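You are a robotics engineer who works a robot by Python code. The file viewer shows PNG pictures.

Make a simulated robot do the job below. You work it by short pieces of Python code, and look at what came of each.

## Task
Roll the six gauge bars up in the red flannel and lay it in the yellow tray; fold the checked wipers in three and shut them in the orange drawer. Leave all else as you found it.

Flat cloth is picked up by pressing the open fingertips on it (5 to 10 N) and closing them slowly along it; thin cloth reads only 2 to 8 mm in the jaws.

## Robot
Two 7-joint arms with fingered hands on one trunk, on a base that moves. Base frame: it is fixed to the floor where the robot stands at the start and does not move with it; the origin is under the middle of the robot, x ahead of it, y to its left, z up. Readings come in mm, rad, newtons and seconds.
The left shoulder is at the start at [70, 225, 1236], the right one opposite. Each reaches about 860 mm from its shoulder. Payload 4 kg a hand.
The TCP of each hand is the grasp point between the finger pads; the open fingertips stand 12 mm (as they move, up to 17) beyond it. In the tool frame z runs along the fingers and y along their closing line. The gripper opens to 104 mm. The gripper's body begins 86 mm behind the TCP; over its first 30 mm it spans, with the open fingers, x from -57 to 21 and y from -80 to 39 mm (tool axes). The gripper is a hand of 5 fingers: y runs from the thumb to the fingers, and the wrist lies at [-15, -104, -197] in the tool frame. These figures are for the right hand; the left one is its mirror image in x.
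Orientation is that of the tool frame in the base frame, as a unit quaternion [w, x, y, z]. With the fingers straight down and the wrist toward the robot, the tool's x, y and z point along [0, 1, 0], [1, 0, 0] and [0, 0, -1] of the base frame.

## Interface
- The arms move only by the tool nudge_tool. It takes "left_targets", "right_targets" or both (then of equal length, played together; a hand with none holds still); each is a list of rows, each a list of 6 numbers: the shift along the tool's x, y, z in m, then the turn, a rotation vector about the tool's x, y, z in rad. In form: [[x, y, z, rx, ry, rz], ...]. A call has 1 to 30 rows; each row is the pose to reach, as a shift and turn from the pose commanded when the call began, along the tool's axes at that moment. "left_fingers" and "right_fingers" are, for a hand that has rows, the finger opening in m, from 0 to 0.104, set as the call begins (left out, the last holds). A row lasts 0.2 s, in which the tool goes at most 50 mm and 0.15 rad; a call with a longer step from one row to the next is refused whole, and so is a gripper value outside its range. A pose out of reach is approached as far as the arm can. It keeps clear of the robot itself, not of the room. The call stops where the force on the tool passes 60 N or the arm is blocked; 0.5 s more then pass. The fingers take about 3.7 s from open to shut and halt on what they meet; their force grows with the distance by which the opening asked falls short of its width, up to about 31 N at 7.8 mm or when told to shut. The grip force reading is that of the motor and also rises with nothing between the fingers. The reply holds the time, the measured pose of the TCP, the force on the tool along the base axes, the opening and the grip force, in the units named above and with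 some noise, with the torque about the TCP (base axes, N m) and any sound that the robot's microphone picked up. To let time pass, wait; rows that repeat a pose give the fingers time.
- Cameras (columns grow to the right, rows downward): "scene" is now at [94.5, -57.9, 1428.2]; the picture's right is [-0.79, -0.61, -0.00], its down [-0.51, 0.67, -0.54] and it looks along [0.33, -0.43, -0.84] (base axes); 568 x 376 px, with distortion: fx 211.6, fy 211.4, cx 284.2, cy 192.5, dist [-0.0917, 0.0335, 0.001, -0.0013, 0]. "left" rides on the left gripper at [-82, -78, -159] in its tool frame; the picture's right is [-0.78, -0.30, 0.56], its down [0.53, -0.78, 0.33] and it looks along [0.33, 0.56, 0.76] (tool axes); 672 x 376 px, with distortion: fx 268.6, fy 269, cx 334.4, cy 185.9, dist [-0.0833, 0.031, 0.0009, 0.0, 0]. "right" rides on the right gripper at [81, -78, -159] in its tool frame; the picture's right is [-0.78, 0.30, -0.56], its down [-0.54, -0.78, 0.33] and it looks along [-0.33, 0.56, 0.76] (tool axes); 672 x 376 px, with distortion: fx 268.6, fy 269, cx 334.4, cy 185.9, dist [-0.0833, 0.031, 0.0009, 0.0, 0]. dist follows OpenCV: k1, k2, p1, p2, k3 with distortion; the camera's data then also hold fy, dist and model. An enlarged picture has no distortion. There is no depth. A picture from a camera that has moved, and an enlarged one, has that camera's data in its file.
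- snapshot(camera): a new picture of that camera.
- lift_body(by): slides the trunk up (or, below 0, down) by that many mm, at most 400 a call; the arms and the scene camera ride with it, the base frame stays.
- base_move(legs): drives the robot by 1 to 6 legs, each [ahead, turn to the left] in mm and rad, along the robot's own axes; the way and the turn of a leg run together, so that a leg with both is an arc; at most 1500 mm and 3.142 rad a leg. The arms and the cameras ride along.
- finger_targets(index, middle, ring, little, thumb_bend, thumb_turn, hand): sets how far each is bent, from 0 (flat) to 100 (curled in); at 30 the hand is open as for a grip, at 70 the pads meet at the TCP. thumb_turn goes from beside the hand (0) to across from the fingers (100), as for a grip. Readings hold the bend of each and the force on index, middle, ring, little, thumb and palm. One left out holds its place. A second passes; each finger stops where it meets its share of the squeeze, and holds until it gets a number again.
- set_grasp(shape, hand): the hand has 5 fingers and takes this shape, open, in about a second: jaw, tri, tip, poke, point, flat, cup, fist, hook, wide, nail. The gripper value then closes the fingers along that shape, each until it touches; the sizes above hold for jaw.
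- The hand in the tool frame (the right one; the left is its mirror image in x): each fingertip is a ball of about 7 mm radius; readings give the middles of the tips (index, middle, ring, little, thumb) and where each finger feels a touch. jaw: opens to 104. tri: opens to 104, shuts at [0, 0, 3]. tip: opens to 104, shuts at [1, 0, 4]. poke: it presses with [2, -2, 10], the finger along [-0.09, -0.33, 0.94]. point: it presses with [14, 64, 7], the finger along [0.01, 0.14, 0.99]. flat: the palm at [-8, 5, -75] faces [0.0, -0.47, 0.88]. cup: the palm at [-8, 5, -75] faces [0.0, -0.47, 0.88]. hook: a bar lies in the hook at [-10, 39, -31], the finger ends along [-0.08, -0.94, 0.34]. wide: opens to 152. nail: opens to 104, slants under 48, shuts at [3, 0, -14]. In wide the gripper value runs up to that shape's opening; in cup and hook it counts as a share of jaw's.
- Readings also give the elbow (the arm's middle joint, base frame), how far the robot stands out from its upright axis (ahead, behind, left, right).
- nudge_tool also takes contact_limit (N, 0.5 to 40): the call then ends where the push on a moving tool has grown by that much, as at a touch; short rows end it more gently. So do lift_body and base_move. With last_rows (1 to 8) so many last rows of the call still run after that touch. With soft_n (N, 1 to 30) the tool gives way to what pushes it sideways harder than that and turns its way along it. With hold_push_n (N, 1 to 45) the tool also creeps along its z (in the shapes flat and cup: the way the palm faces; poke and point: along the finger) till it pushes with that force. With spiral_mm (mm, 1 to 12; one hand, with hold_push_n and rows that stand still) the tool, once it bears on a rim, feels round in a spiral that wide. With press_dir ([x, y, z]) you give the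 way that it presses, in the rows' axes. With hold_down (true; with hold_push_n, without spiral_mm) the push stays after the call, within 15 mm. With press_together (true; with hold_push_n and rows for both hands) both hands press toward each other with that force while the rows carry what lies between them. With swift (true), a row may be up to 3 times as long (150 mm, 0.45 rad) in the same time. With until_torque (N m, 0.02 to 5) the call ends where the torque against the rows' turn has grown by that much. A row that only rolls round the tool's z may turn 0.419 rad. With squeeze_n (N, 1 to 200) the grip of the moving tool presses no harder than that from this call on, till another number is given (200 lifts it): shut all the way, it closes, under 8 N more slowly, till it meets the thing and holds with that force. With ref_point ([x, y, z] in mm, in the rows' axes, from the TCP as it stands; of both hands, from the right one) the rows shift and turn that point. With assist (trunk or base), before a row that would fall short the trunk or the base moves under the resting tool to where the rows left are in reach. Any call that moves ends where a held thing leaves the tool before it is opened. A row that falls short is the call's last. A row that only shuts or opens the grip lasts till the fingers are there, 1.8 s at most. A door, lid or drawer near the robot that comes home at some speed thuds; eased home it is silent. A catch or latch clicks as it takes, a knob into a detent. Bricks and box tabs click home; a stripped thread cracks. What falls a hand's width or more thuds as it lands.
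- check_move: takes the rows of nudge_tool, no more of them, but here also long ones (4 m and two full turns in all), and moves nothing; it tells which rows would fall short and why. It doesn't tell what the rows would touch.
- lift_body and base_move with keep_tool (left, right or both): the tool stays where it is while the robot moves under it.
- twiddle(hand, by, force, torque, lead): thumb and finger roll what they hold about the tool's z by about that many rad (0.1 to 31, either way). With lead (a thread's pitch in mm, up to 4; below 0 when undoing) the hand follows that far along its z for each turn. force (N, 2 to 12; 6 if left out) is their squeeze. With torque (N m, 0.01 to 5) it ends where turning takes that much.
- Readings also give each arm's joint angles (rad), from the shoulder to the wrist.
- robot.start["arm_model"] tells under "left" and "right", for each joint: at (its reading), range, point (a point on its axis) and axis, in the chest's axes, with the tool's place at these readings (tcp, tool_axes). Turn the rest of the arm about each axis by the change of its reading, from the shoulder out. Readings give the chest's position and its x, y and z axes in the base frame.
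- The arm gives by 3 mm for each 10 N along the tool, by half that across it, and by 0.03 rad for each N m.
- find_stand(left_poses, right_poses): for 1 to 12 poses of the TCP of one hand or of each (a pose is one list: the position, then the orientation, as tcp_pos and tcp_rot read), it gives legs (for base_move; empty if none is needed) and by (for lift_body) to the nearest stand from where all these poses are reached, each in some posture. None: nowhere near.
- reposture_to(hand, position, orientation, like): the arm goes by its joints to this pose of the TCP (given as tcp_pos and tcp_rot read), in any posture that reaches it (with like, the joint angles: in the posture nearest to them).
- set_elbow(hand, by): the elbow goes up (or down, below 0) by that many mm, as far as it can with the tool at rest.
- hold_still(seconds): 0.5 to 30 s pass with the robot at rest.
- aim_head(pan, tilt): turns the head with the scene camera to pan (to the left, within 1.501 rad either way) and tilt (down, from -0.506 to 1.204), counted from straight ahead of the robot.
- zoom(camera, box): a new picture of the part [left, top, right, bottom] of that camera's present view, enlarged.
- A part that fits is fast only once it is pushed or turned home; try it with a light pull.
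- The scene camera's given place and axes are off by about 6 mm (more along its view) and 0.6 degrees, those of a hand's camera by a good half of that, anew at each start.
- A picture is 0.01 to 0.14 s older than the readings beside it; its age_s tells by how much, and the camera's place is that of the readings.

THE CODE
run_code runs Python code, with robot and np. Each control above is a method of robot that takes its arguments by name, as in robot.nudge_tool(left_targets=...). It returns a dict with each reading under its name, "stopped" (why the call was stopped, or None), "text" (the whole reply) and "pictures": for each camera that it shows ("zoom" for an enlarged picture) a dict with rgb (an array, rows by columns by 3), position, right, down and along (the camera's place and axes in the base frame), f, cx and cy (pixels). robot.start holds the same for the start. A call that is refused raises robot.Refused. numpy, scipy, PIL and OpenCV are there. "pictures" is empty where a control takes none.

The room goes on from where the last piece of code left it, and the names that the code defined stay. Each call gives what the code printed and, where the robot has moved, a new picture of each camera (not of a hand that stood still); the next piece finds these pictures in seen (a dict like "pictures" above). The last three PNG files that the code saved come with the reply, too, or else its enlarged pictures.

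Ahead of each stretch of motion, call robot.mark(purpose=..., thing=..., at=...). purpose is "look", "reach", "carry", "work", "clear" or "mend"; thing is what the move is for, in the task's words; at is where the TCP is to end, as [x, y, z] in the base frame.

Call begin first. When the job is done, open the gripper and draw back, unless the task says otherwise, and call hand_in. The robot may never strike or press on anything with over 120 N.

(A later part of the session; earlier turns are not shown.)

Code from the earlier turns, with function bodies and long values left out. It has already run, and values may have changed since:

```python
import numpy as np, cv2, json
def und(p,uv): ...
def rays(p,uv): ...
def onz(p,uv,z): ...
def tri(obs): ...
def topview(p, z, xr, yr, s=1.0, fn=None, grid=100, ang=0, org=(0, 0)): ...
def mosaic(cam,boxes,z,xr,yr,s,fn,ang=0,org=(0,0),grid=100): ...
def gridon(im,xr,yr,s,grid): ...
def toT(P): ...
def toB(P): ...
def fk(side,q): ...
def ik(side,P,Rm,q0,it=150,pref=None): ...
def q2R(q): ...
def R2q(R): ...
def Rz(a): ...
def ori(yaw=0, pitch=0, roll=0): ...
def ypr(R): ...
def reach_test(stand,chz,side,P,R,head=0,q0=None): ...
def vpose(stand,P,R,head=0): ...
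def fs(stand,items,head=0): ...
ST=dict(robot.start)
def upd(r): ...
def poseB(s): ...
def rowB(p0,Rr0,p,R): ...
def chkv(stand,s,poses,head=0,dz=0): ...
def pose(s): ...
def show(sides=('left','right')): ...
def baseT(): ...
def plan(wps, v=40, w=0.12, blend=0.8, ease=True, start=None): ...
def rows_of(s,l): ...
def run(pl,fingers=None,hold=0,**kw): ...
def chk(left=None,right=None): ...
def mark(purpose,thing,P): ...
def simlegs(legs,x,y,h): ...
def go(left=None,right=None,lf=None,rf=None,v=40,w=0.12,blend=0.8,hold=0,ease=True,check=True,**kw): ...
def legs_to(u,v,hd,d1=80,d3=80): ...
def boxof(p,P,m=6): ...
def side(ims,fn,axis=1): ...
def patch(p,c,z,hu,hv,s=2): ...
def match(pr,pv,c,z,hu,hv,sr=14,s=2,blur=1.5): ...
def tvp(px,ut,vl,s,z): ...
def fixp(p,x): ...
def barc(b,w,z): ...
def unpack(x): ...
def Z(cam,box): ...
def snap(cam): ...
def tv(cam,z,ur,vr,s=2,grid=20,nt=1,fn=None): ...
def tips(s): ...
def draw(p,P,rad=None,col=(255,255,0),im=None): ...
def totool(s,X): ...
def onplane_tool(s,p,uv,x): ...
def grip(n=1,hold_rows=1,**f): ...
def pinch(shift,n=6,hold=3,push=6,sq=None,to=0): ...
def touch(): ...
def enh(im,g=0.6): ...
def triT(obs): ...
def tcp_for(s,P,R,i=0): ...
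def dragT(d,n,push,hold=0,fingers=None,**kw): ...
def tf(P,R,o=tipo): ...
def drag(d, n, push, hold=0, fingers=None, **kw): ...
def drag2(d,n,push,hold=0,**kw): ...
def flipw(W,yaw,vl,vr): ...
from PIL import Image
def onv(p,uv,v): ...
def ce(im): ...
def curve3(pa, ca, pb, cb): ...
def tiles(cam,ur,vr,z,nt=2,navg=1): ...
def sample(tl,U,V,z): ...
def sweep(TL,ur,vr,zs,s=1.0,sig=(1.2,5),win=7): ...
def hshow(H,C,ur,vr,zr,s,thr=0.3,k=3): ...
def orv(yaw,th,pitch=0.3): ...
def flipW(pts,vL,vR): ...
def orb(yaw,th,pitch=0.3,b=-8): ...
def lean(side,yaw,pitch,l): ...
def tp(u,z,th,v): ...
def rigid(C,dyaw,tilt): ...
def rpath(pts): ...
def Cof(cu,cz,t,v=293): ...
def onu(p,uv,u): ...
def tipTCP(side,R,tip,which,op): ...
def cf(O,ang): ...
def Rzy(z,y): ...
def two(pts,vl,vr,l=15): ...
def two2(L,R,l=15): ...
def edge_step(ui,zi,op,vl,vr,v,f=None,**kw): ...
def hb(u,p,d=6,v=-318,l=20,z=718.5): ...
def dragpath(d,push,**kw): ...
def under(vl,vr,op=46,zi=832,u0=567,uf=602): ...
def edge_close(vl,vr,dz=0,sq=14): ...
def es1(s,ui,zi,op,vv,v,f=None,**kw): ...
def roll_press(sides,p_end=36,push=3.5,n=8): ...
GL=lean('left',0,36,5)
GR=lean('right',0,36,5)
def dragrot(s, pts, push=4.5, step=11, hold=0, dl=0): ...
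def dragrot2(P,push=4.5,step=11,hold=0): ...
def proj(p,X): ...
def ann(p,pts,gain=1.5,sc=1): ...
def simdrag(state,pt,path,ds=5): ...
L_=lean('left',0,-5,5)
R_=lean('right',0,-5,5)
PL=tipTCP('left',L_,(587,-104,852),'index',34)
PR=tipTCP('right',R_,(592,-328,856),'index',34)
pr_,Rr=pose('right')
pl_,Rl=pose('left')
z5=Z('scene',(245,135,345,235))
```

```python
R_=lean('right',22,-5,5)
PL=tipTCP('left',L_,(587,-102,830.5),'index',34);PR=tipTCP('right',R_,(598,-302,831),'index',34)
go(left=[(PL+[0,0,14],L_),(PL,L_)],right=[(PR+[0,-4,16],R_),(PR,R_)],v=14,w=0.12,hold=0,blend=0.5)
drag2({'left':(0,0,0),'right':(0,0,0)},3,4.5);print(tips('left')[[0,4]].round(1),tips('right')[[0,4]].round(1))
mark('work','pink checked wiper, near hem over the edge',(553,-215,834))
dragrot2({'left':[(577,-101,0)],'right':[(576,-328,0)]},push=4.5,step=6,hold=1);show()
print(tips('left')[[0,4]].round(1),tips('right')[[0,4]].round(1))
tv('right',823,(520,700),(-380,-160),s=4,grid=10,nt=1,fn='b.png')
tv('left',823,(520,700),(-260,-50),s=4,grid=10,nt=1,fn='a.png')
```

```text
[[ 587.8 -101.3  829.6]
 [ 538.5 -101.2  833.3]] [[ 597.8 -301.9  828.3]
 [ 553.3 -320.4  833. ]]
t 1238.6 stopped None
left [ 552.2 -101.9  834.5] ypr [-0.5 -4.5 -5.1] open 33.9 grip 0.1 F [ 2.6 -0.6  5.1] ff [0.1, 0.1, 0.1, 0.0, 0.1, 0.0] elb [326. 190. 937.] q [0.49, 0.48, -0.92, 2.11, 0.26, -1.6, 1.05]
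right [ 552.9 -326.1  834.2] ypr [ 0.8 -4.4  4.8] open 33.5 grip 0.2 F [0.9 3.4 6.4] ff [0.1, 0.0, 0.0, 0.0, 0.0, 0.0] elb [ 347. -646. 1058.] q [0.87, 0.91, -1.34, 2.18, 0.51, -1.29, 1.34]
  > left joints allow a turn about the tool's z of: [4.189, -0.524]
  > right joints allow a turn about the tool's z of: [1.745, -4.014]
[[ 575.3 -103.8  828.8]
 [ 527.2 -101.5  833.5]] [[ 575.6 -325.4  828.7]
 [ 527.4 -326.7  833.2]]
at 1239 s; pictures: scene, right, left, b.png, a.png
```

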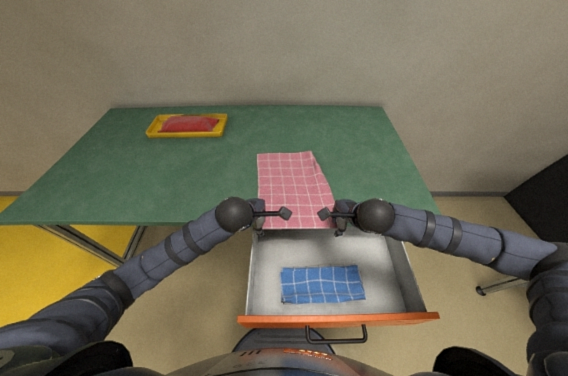

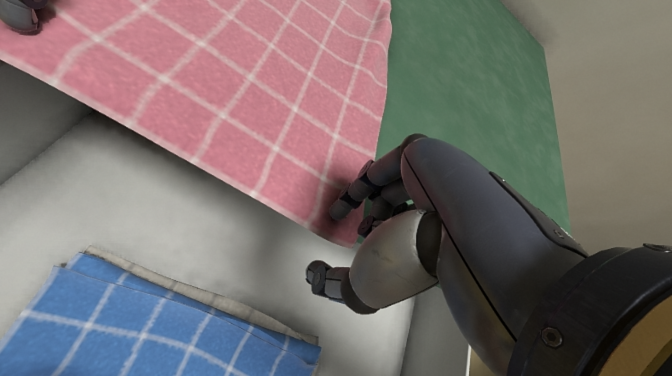

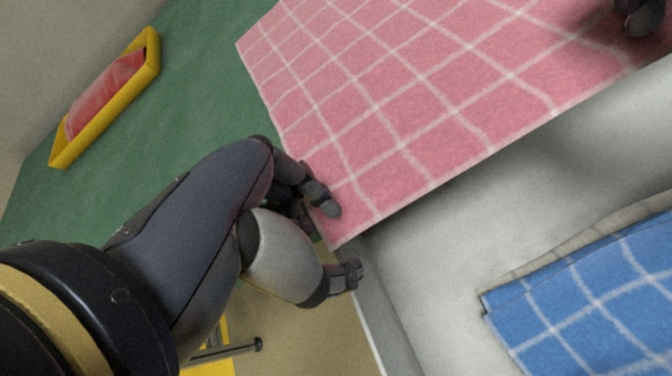

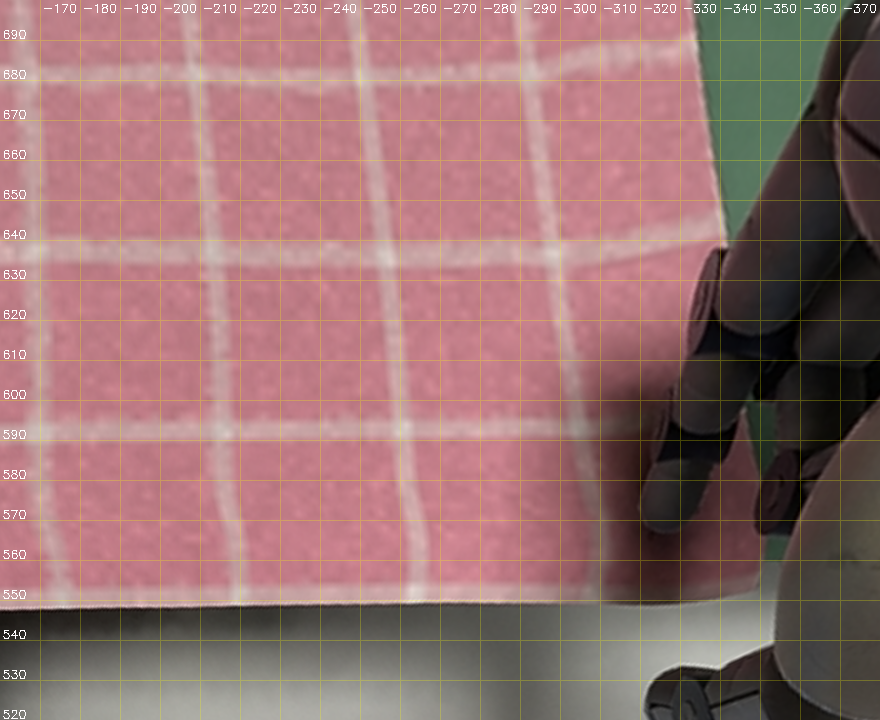

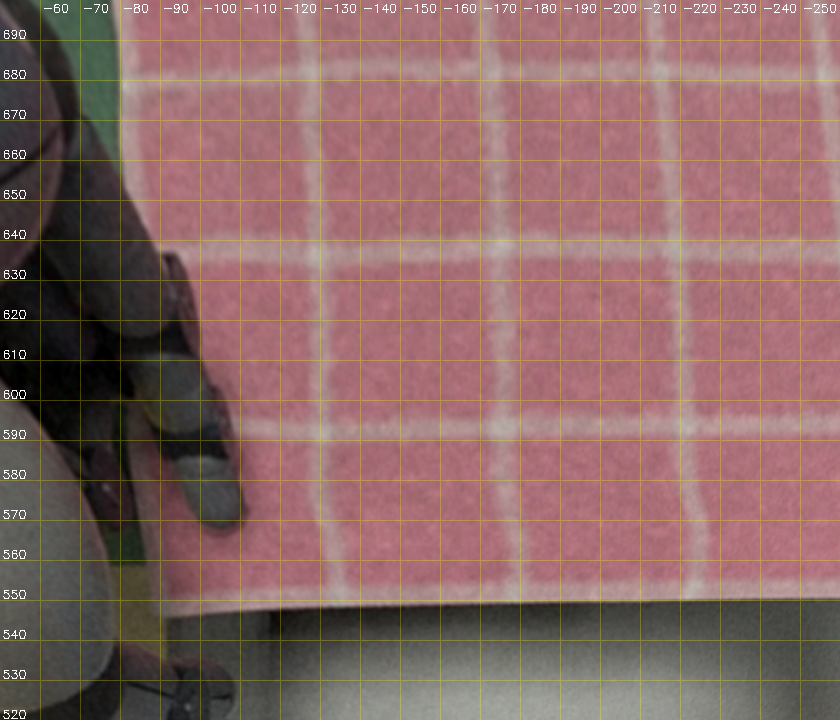

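```python
mark('reach','pink checked wiper, near hem',(555,-214,817))
roll_press(['left','right']);show()
print(tips('left')[[0,4]].round(1),tips('right')[[0,4]].round(1))
side([Z('left',(260,140,420,320))['rgb'],Z('right',(252,140,412,320))['rgb']],'a.png',0)
```

```text
t 1241.1 stopped None
left [ 556.  -101.8  815.7] ypr [-0.8 36.  -4.5] open 37.1 grip 0.0 F [2.2 1.  4.2] ff [0.0, 0.0, 0.0, 0.1, 0.0, 0.0] elb [234. 216. 915.] q [0.18, 0.58, -1.13, 2.08, -0.82, -1.14, 1.44]
right [ 553.4 -329.2  817.1] ypr [ 0.4 35.4  3.9] open 34.7 grip 0.1 F [-1.4  0.6  1.8] ff [0.1, 0.0, 0.0, 0.1, 0.1, 0.0] elb [ 278. -647. 1003.] q [0.47, 0.91, -1.46, 2.17, -0.74, -1.23, 1.77]
  > left joints allow a turn about the tool's z of: [2.269, -1.571]
  > right joints allow a turn about the tool's z of: [2.094, -1.92]
[[ 579.  -102.2  826.8]
 [ 537.6 -101.3  798.7]] [[ 575.  -328.9  827.6]
 [ 534.5 -329.7  800.1]]
at 1241 s; pictures: scene, right, left, a.png
```

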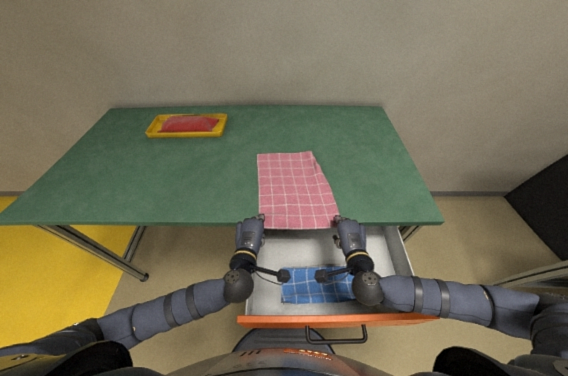

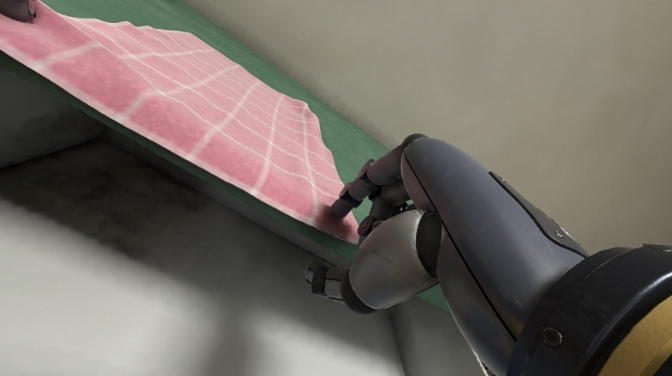

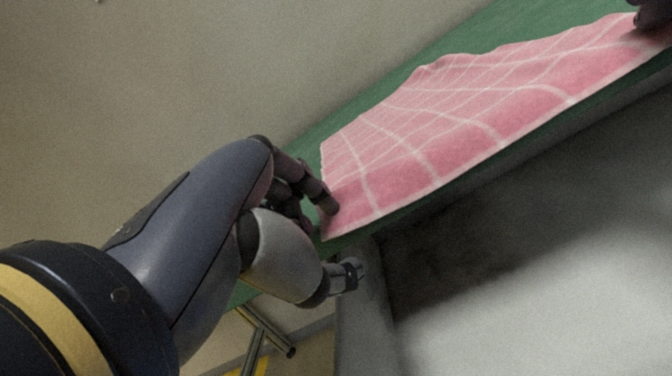

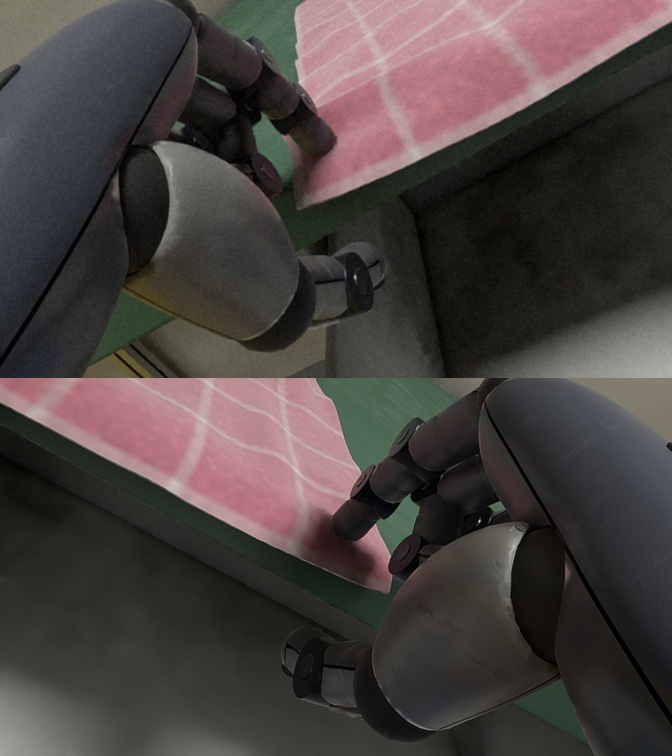

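```python
def es2(ul,ur,zi,op,vl,vr,v,f=None,**kw):
    f=op if f is None else f
    return go(left=[(tipTCP('left',GL,(ul,vl,zi),'index',op),GL)],right=[(tipTCP('right',GR,(ur,vr,zi),'index',op),GR)],lf=f,rf=f,v=v,ease=False,**kw)
vl,vr=-102.5,-328
es2(575,572,828.5,24,vl,vr,2.6,hold=1,squeeze_n=200);show();print(tips('left')[[0,4]].round(1),tips('right')[[0,4]].round(1))
side([Z('left',(260,140,420,320))['rgb'],Z('right',(252,140,412,320))['rgb']],'a.png',0)
```

```text
t 1242.3 stopped None
left [ 556.3 -102.2  819.7] ypr [ 0.1 35.7 -5.1] open 23.0 grip 0.1 F [0.6 2.  3.5] ff [0.0, 0.0, 0.0, 0.1, 0.0, 0.0] elb [234. 215. 915.] q [0.18, 0.57, -1.12, 2.1, -0.81, -1.16, 1.43]
right [ 554.7 -328.3  819.6] ypr [ 0.3 36.   4.9] open 23.4 grip 0.0 F [-1.3 -0.   1. ] ff [0.0, 0.1, 0.0, 0.0, 0.0, 0.0] elb [ 277. -648. 1004.] q [0.47, 0.92, -1.46, 2.17, -0.76, -1.22, 1.79]
  > left joints allow a turn about the tool's z of: [2.269, -1.396]
  > right joints allow a turn about the tool's z of: [2.094, -1.92]
[[ 575.5 -101.8  827.9]
 [ 543.8 -102.5  806.4]] [[ 572.2 -327.   827.7]
 [ 540.1 -327.8  805.4]]
at 1243 s; pictures: scene, right, left, a.png
```

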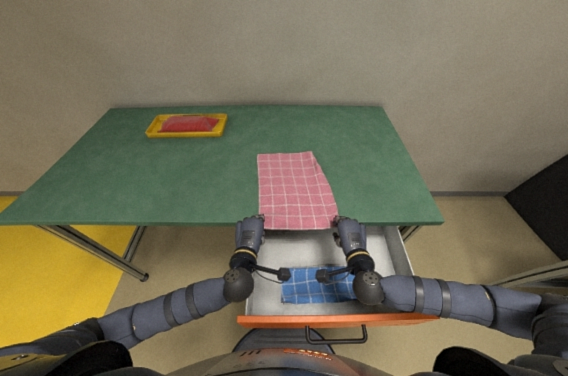

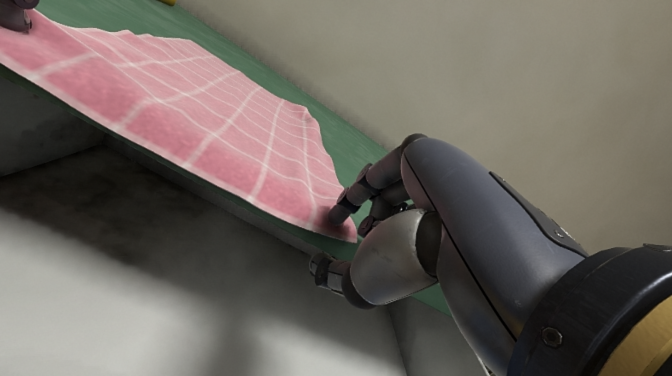

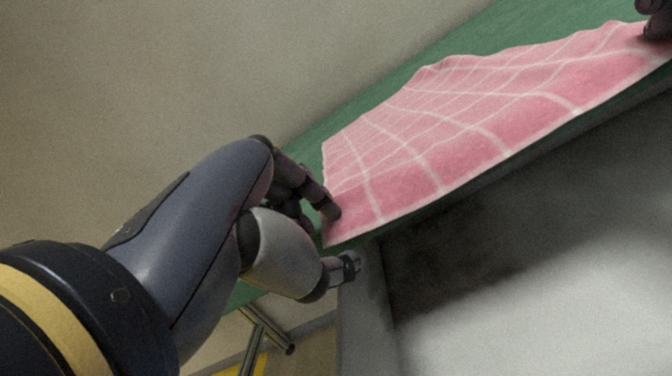

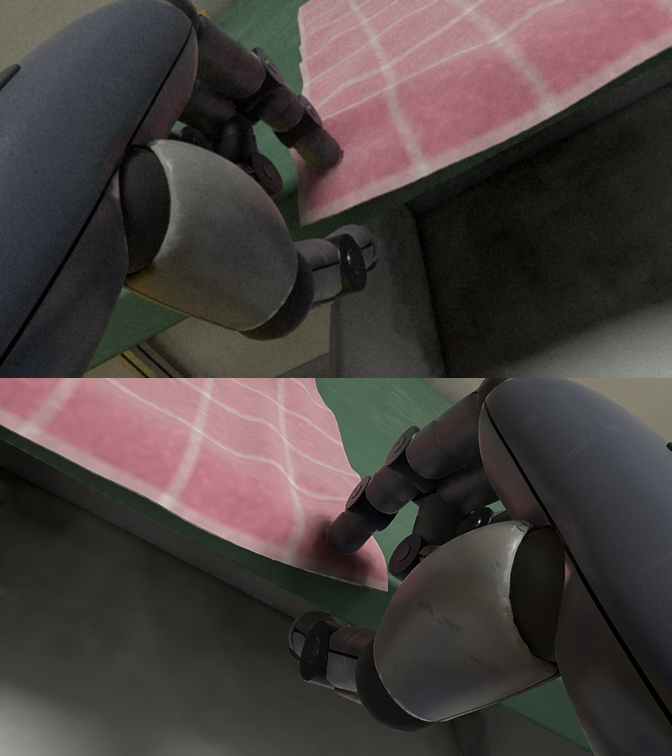

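```python
es2(569,567,829.5,12,vl,vr,3,f=0,hold=0,squeeze_n=14)
es2(564,563,833,2,vl,vr,3,f=0,hold=3,squeeze_n=14);show();print(tips('left')[[0,4]].round(1),tips('right')[[0,4]].round(1))
side([Z('left',(260,140,420,320))['rgb'],Z('right',(252,140,412,320))['rgb']],'a.png',0)
```

```text
t 1245.3 stopped None
left [ 555.8 -101.9  829.1] ypr [ 0.1 35.7 -5.1] open 0.0 grip 14.1 F [ 2.4  1.5 -1. ] ff [0.0, 0.0, 0.1, 0.0, 0.0, 0.0] elb [235. 216. 915.] q [0.18, 0.57, -1.11, 2.13, -0.79, -1.18, 1.4]
right [ 553.9 -328.1  830.2] ypr [ 0.  36.   5.5] open 0.0 grip 2.4 F [-1.  -0.2 -1.1] ff [0.0, 0.1, 0.1, 0.0, 0.0, 0.0] elb [ 277. -652. 1008.] q [0.48, 0.93, -1.44, 2.21, -0.74, -1.22, 1.78]
  > left joints allow a turn about the tool's z of: [2.269, -1.396]
  > right joints allow a turn about the tool's z of: [2.094, -1.92]
[[ 562.2 -104.5  827.6]
 [ 552.7 -104.4  822.6]] [[ 558.2 -324.9  829.1]
 [ 549.7 -327.7  822.1]]
at 1246 s; pictures: scene, right, left, a.png
```

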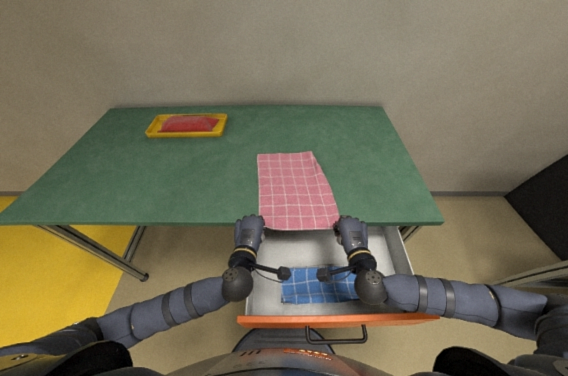

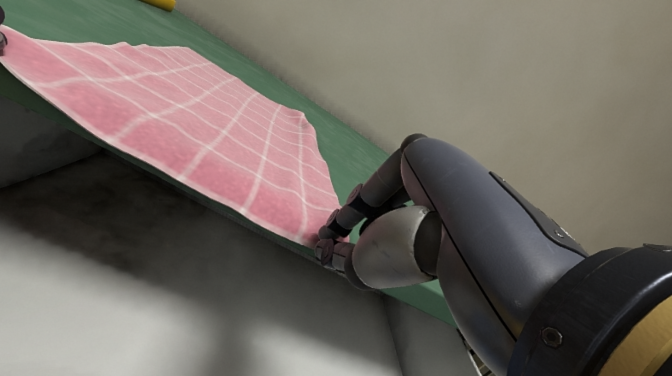

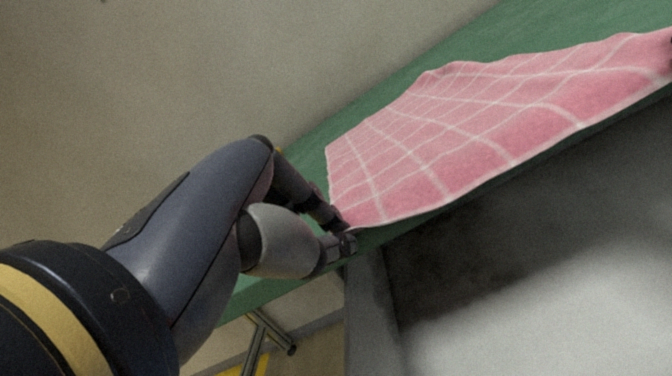

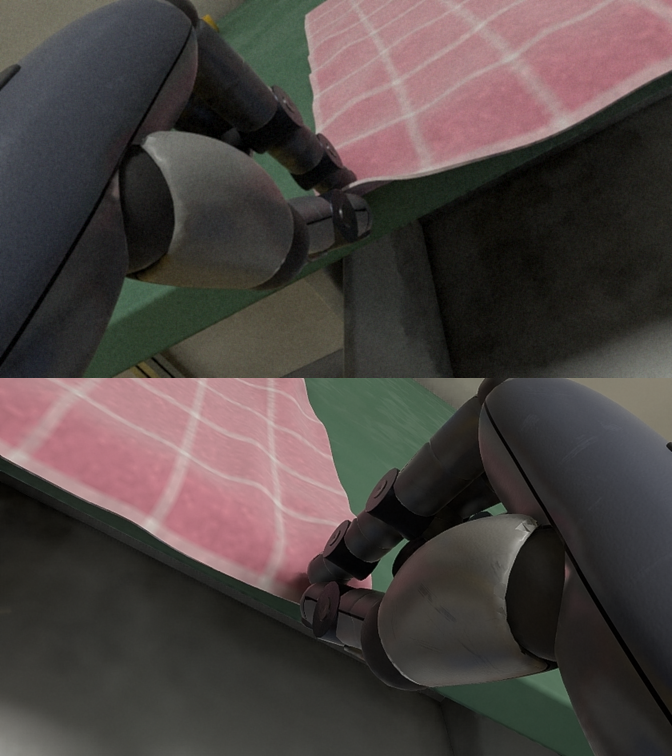

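```python
mark('mend','pink checked wiper, near right corner',(557,-328,829))
es1('right',572,835,26,-328,3,hold=1,squeeze_n=200)
es1('right',584,831,26,-327,4,hold=0)
drag2({'right':(0,0,0)},3,3.5);print(tips('right')[[0,4]].round(1),ST['right_force'])
drag2({'right':(-10,0,0)},3,3.5,hold=1);show(['right']);print(tips('right')[[0,4]].round(1))
z3=Z('right',(252,140,412,320));Image.fromarray(z3['rgb']).save('a.png')
z5=Z('scene',(310,205,360,240));Image.fromarray(z5['rgb']).save('b.png')
```

```text
[[ 584.8 -327.1  826.1]
 [ 549.5 -326.1  803.3]] [-0.8, 0.7, 3.0]
t 1250.8 stopped None
right [ 556.  -326.8  818.2] ypr [-0.4 36.2  5. ] open 26.5 grip 0.3 F [0.2 0.4 4.4] ff [0.1, 0.0, 0.1, 0.1, 0.0, 0.1] elb [ 276. -646. 1000.] q [0.45, 0.9, -1.44, 2.16, -0.77, -1.22, 1.78]
  > right joints allow a turn about the tool's z of: [2.269, -1.92]
[[ 575.6 -327.2  826.7]
 [ 540.3 -326.2  803.8]]
at 1251 s; pictures: scene, right, a.png, b.png
```

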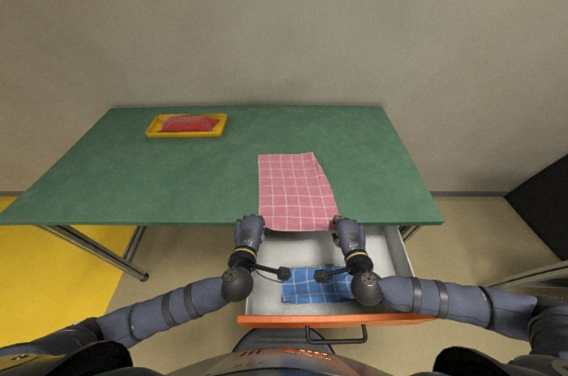

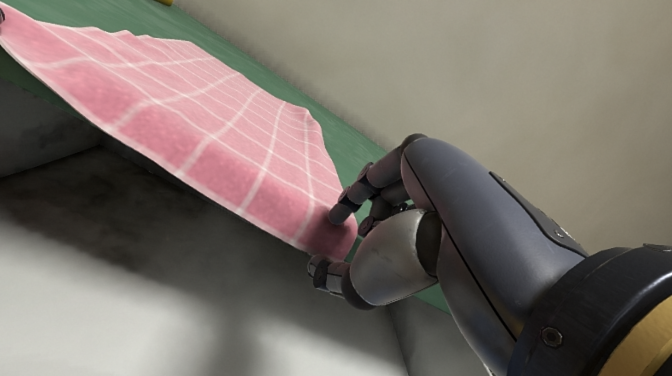

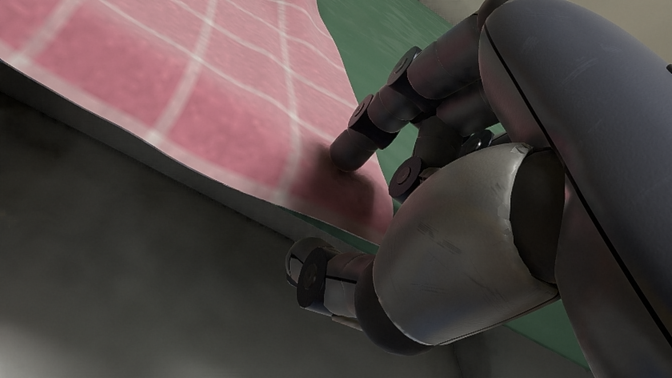

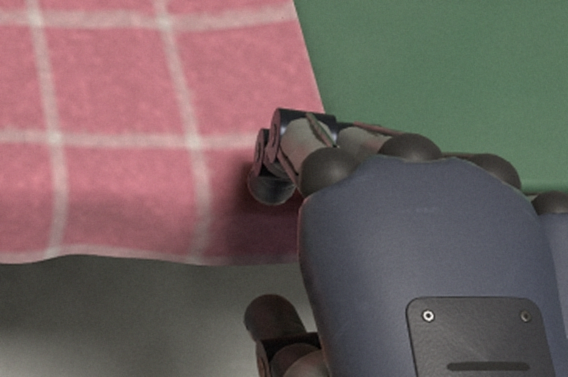

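```python
print('hem',triT([(z5,(197,263)),(z3,(277,204))]))
print('stripe1 cross',triT([(z5,(191,140)),(z3,(289,108))]))
print('thumb tip',triT([(z5,(270,313)),(z3,(310,262))]),'index',triT([(z5,(272,184)),(z3,(350,150))]))
for zz in (822,817,812,807): print(zz,toT(onz(z5,np.array([[197,263.]]),zz)[0]).round(1),toT(onz(z3,np.array([[277,204.]]),zz)[0]).round(1))
for zz in (823,): print(zz,toT(onz(z5,np.array([[191,140.]]),zz)[0]).round(1))
```

```text
hem (array([ 553.5, -309.4,  803.5]), array([1.3, 1.3]))
stripe1 cross (array([ 584.5, -304. ,  823.8]), array([2.5, 2.5]))
thumb tip (array([ 541. , -328.9,  797.1]), array([0.5, 0.5])) index (array([ 566.8, -326.2,  828.8]), array([1.3, 1.3]))
822 [ 543.8 -303.9  822. ] [ 523.4 -300.8  822. ]
817 [ 546.5 -305.   817. ] [ 531.5 -303.4  817. ]
812 [ 549.3 -306.1  812. ] [ 539.6 -306.1  812. ]
807 [ 552.  -307.3  807. ] [ 547.6 -308.8  807. ]
823 [ 584.7 -306.7  823. ]
at 1251 s; pictures: none, as the robot has not moved
```

```python
drag2({'right':(5,0,0)},2,3.5);print(tips('right')[[0,4]].round(1))
R_=GR
go(right=[(tipTCP('right',R_,(584,-327,831),'index',40),R_)],rf=43,v=4,hold=1,ease=False)
es1('right',600,831,43,-327,5,hold=1);show(['right']);print(tips('right')[[0,4]].round(1))
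z3=Z('right',(252,140,412,320));Image.fromarray(z3['rgb']).save('a.png')
z5=Z('scene',(310,205,360,240));Image.fromarray(z5['rgb']).save('b.png')
```

```text
[[ 575.7 -325.5  826.5]
 [ 542.8 -325.3  804.9]]
t 1257.3 stopped None
right [ 574.3 -327.5  816.6] ypr [-0.2 35.7  5. ] open 44.1 grip 0.2 F [-2.4 -1.   0.3] ff [0.0, 0.0, 0.0, 0.0, 0.1, 0.0] elb [ 283. -642. 1000.] q [0.48, 0.89, -1.42, 2.12, -0.72, -1.18, 1.77]
  > right joints allow a turn about the tool's z of: [2.269, -1.92]
[[ 600.9 -327.3  830.1]
 [ 552.9 -326.6  797.1]]
at 1258 s; pictures: scene, right, a.png, b.png
```

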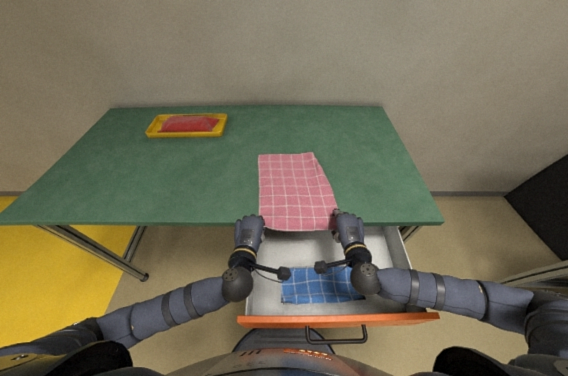

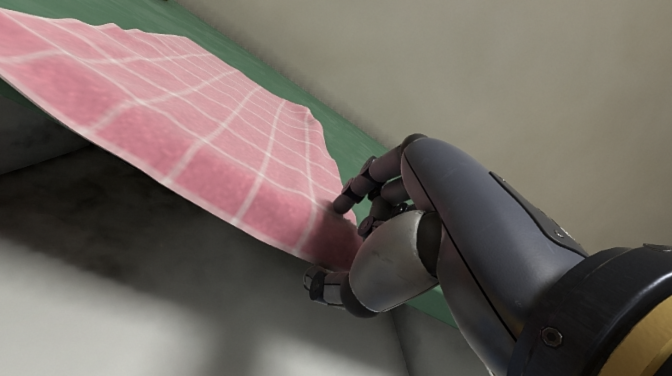

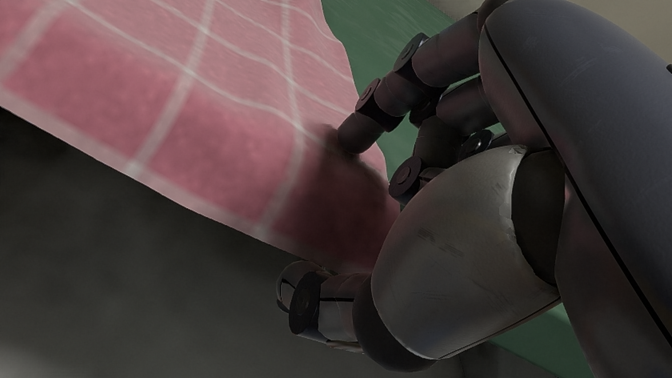

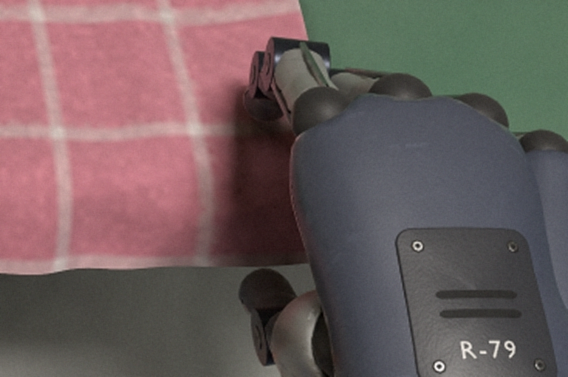

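```python
es1('right',592,830,43,-327,5,hold=0)
drag2({'right':(0,0,0)},2,4)
drag2({'right':(12,0,0)},4,4,hold=1);show(['right']);print(tips('right')[[0,4]].round(1))
z3=Z('right',(252,140,412,320));Image.fromarray(z3['rgb']).save('a.png')
z5=Z('scene',(310,205,360,240));Image.fromarray(z5['rgb']).save('b.png')
```

```text
t 1263.8 stopped None
right [ 577.9 -327.2  813.3] ypr [-0.2 36.6  5. ] open 40.6 grip 0.1 F [-2.7  1.3  4.4] ff [0.1, 0.0, 0.1, 0.1, 0.0, 0.0] elb [ 282. -641.  997.] q [0.47, 0.88, -1.41, 2.1, -0.74, -1.17, 1.79]
  > right joints allow a turn about the tool's z of: [2.269, -1.92]
[[ 603.8 -327.7  826.1]
 [ 556.8 -326.3  793.5]]
at 1264 s; pictures: scene, right, a.png, b.png
```

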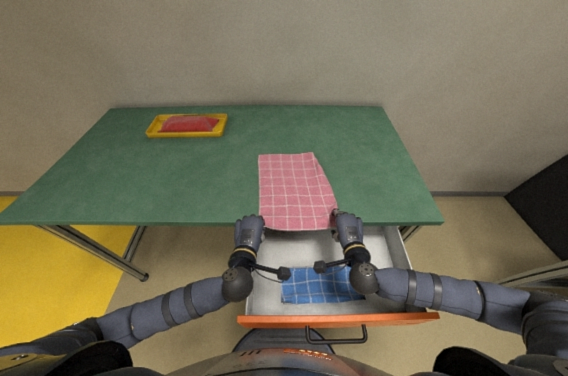

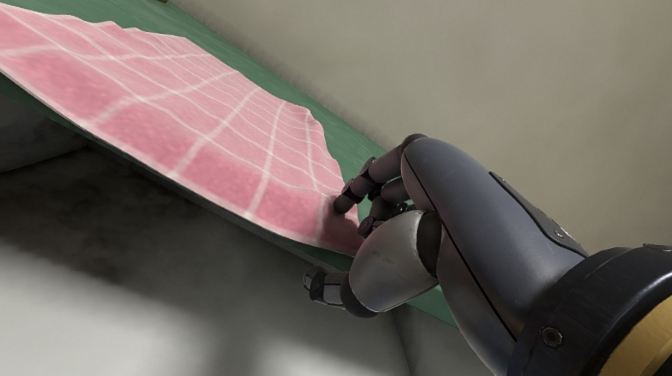

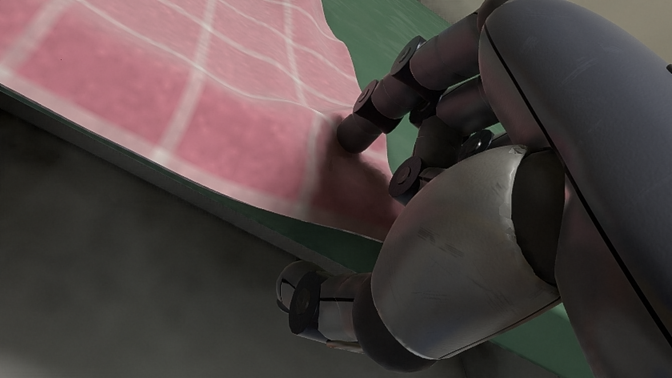

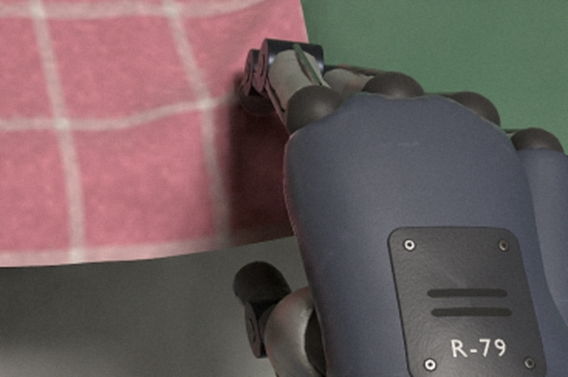

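```python
print('hem',triT([(z5,(225,248)),(z3,(303,221))]))
print('thumb tip',triT([(z5,(259,283)),(z3,(301,285))]))
for zz in (822,817,812,807): print(zz,toT(onz(z5,np.array([[225,248.]]),zz)[0]).round(1),toT(onz(z3,np.array([[303,221.]]),zz)[0]).round(1),toT(onz(z5,np.array([[275,239.]]),zz)[0]).round(1),toT(onz(z3,np.array([[355,233.]]),zz)[0]).round(1))
```

```text
hem (array([ 556.2, -315.1,  809. ]), array([0.5, 0.5]))
thumb tip (array([ 556.6, -329. ,  786.9]), array([0.8, 0.8]))
822 [ 548.9 -312.4  822. ] [ 535.4 -306.3  822. ] [ 552.  -327.4  822. ] [ 542.6 -323.8  822. ]
817 [ 551.6 -313.6  817. ] [ 543.5 -309.5  817. ] [ 554.7 -328.8  817. ] [ 551.2 -328.2  817. ]
812 [ 554.4 -314.8  812. ] [ 551.5 -312.7  812. ] [ 557.5 -330.1  812. ] [ 559.7 -332.6  812. ]
807 [ 557.1 -316.1  807. ] [ 559.6 -315.9  807. ] [ 560.3 -331.4  807. ] [ 568.2 -337.   807. ]
at 1264 s; pictures: none, as the robot has not moved
```

```python
es1('right',586,826.5,24,-327,2.2,hold=1);show(['right']);print(tips('right')[[0,4]].round(1))
z3=Z('right',(252,140,412,320));Image.fromarray(z3['rgb']).save('a.png')
z5=Z('scene',(310,205,360,240));Image.fromarray(z5['rgb']).save('b.png')
```

```text
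t 1269.1 stopped None
right [ 568.7 -326.9  820.4] ypr [ 0.2 36.3  5.1] open 19.9 grip 11.4 F [-0.6 -1.7 10.5] ff [0.1, 0.0, 0.0, 0.0, 0.1, 0.1] elb [ 279. -644. 1000.] q [0.46, 0.9, -1.4, 2.14, -0.74, -1.18, 1.77]
  > right joints allow a turn about the tool's z of: [2.269, -1.92]
[[ 581.4 -325.1  827.8]
 [ 569.9 -325.   826.6]]
at 1270 s; pictures: scene, right, a.png, b.png
```

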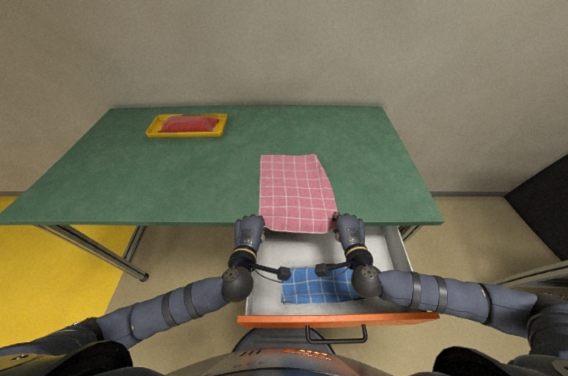

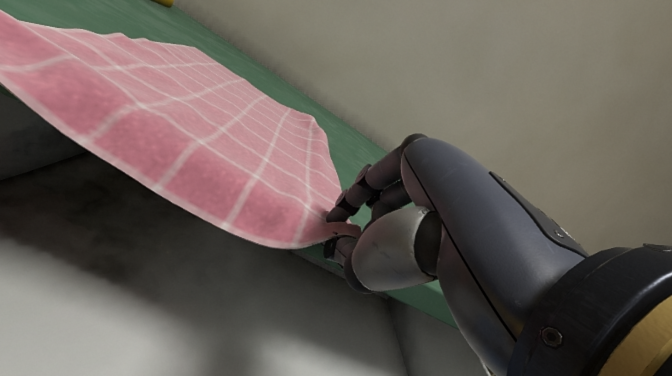

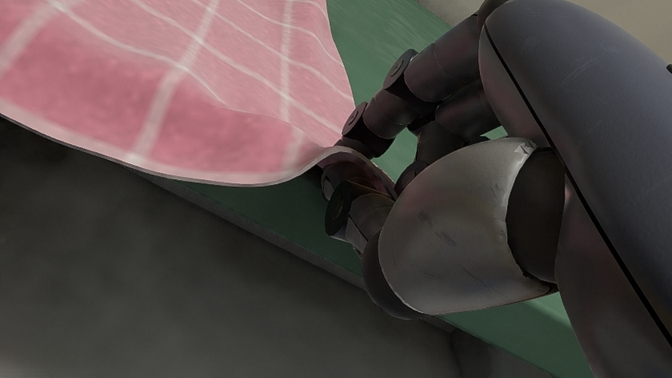

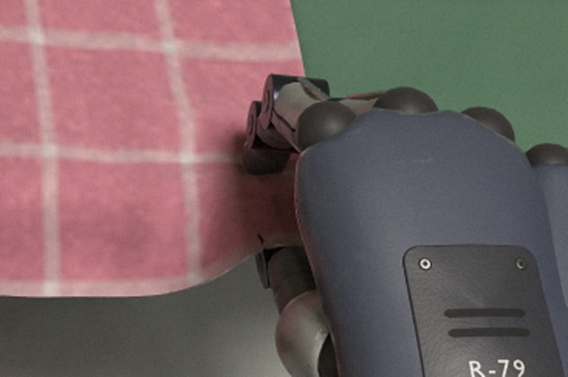

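```python
go(right=[((565,-327,828),GR),((557,-327,829.5),GR)],rf=15,v=3,hold=2,ease=False,squeeze_n=200);show(['right']);print(tips('right')[[0,4]].round(1))
z3=Z('right',(252,140,412,320));Image.fromarray(z3['rgb']).save('a.png')
z5=Z('scene',(310,205,360,240));Image.fromarray(z5['rgb']).save('b.png')
```

```text
t 1274.4 stopped None
right [ 556.9 -327.5  825.1] ypr [ 0.2 35.4  4.5] open 15.6 grip 0.0 F [-1.2  0.6  0.7] ff [0.0, 0.0, 0.0, 0.1, 0.0, 0.0] elb [ 274. -647. 1001.] q [0.45, 0.91, -1.4, 2.19, -0.73, -1.21, 1.74]
  > right joints allow a turn about the tool's z of: [2.094, -1.92]
[[ 571.1 -326.3  830.1]
 [ 547.3 -326.9  813.9]]
at 1275 s; pictures: scene, right, a.png, b.png
```

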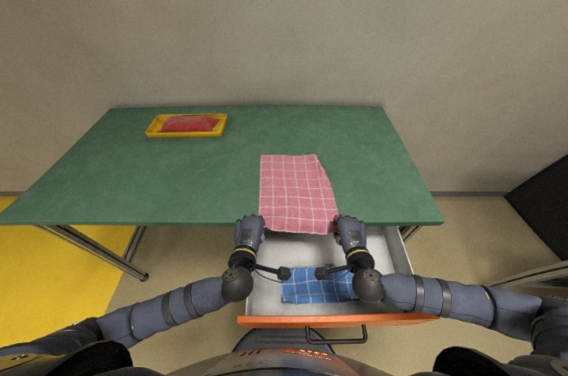

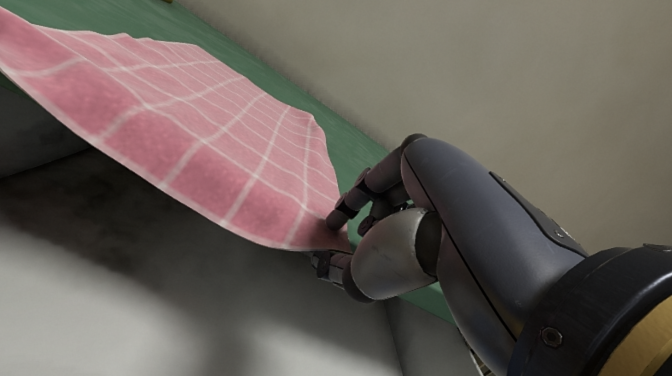

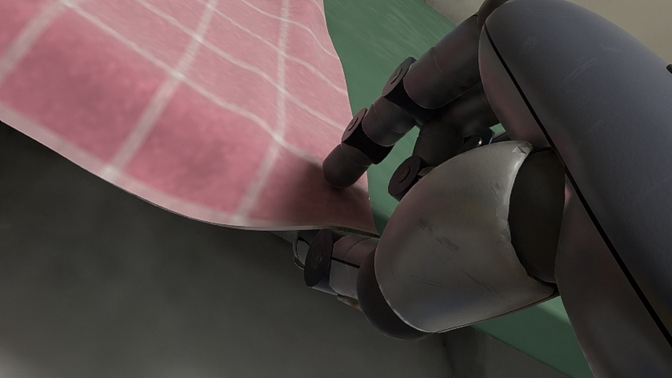

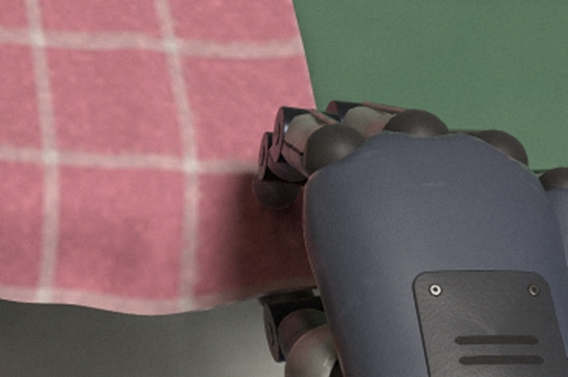

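```python
go(right=[((555,-327,830),GR)],rf=0,v=3,hold=4,ease=False,squeeze_n=14);show();print(tips('left')[[0,4]].round(1),tips('right')[[0,4]].round(1))
side([Z('left',(260,140,420,320))['rgb'],Z('right',(252,140,412,320))['rgb']],'b.png',0)
tv('scene',824,(500,940),(-420,-20),s=2.2,grid=20,nt=2,fn='a.png')
```

```text
t 1278.1 stopped None
left [ 555.5 -102.   829.6] ypr [ 0.1 35.7 -5.1] open 0.0 grip 14.0 F [2.4 0.6 1.1] ff [0.1, 0.0, 0.0, 0.0, 0.1, 0.0] elb [235. 216. 915.] q [0.18, 0.57, -1.11, 2.13, -0.79, -1.18, 1.4]
right [ 555.3 -327.3  829.7] ypr [-0.2 35.8  5.1] open 0.0 grip 14.1 F [-1.9  0.1  0. ] ff [0.0, 0.0, 0.1, 0.0, 0.1, 0.0] elb [ 272. -648. 1002.] q [0.44, 0.92, -1.4, 2.2, -0.74, -1.22, 1.74]
  > right joints allow a turn about the tool's z of: [2.094, -1.92]
[[ 560.3 -104.6  828.4]
 [ 553.1 -105.7  823.4]] [[ 561.  -325.   828.8]
 [ 550.3 -327.7  821.7]]
at 1280 s; pictures: scene, right, b.png, a.png
```

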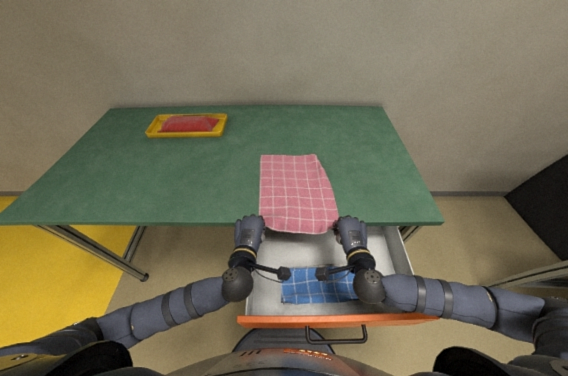

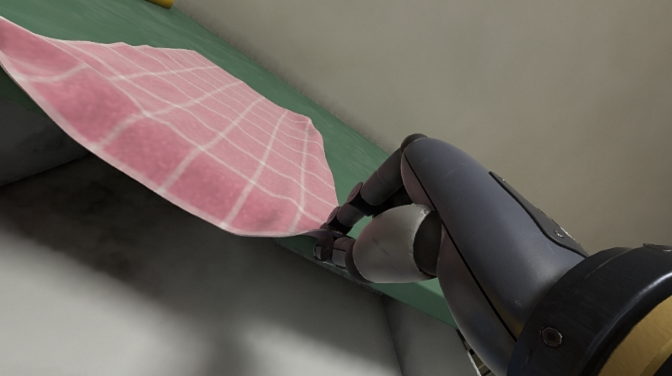

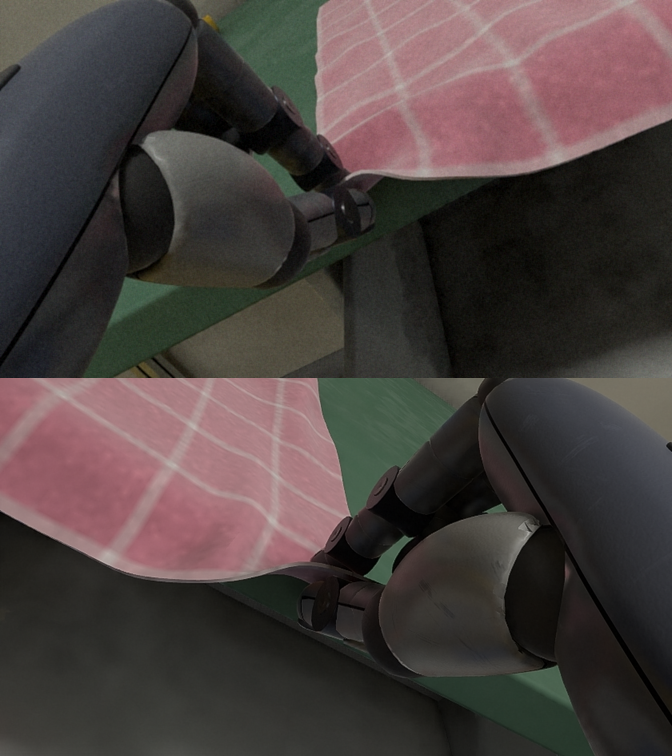

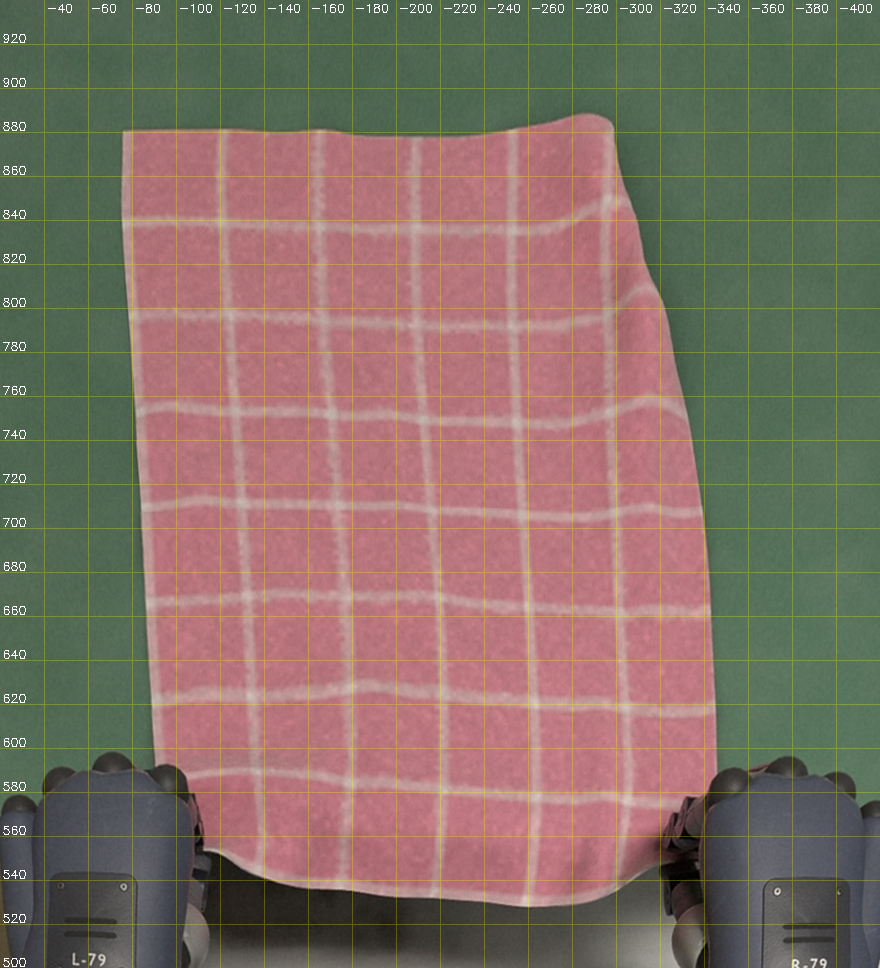

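```python
mark('carry','pink checked wiper, lift to hang flat',(598,-200,1189))
pts=[(590,60,28),(625,200,12),(610,330,2),(598,365,-3)]
vs=[(-98,-327),(-90,-320),(-82,-312),(-80,-310)]
L=[(u,a,h,p) for (u,h,p),(a,b) in zip(pts,vs)];Rr=[(u,b,h-8,p) for (u,h,p),(a,b) in zip(pts,vs)]
go(**two2(L,Rr,l=10),v=34,hold=3);show()
z5=Z('scene',(200,90,400,260));Image.fromarray(z5['rgb']).save('b.png')
```

```text
t 1283.1 stopped None
left [ 597.7  -81.  1192.1] ypr [  0.1  -2.9 -10.1] open 0.0 grip 14.0 F [2.2 0.4 0. ] ff [0.0, 0.0, 0.0, 0.0, 0.0, 0.1] elb [ 470.  202. 1187.] q [1.5, 0.52, -0.81, 1.96, 1.18, -1.97, 1.23]
right [ 597.6 -309.8 1184.1] ypr [ 0.1 -2.7 10.3] open 0.0 grip 14.2 F [-0.1  0.2 -0.8] ff [0.0, 0.1, 0.0, 0.0, 0.0, 0.0] elb [ 430. -611. 1212.] q [1.59, 0.75, -0.96, 2.01, 1.33, -1.78, 1.21]
  > left joints allow a turn about the tool's z of: [2.967, -2.443]
  > right joints allow a turn about the tool's z of: [2.443, -3.142]
at 1283 s; pictures: scene, right, left, b.png
```

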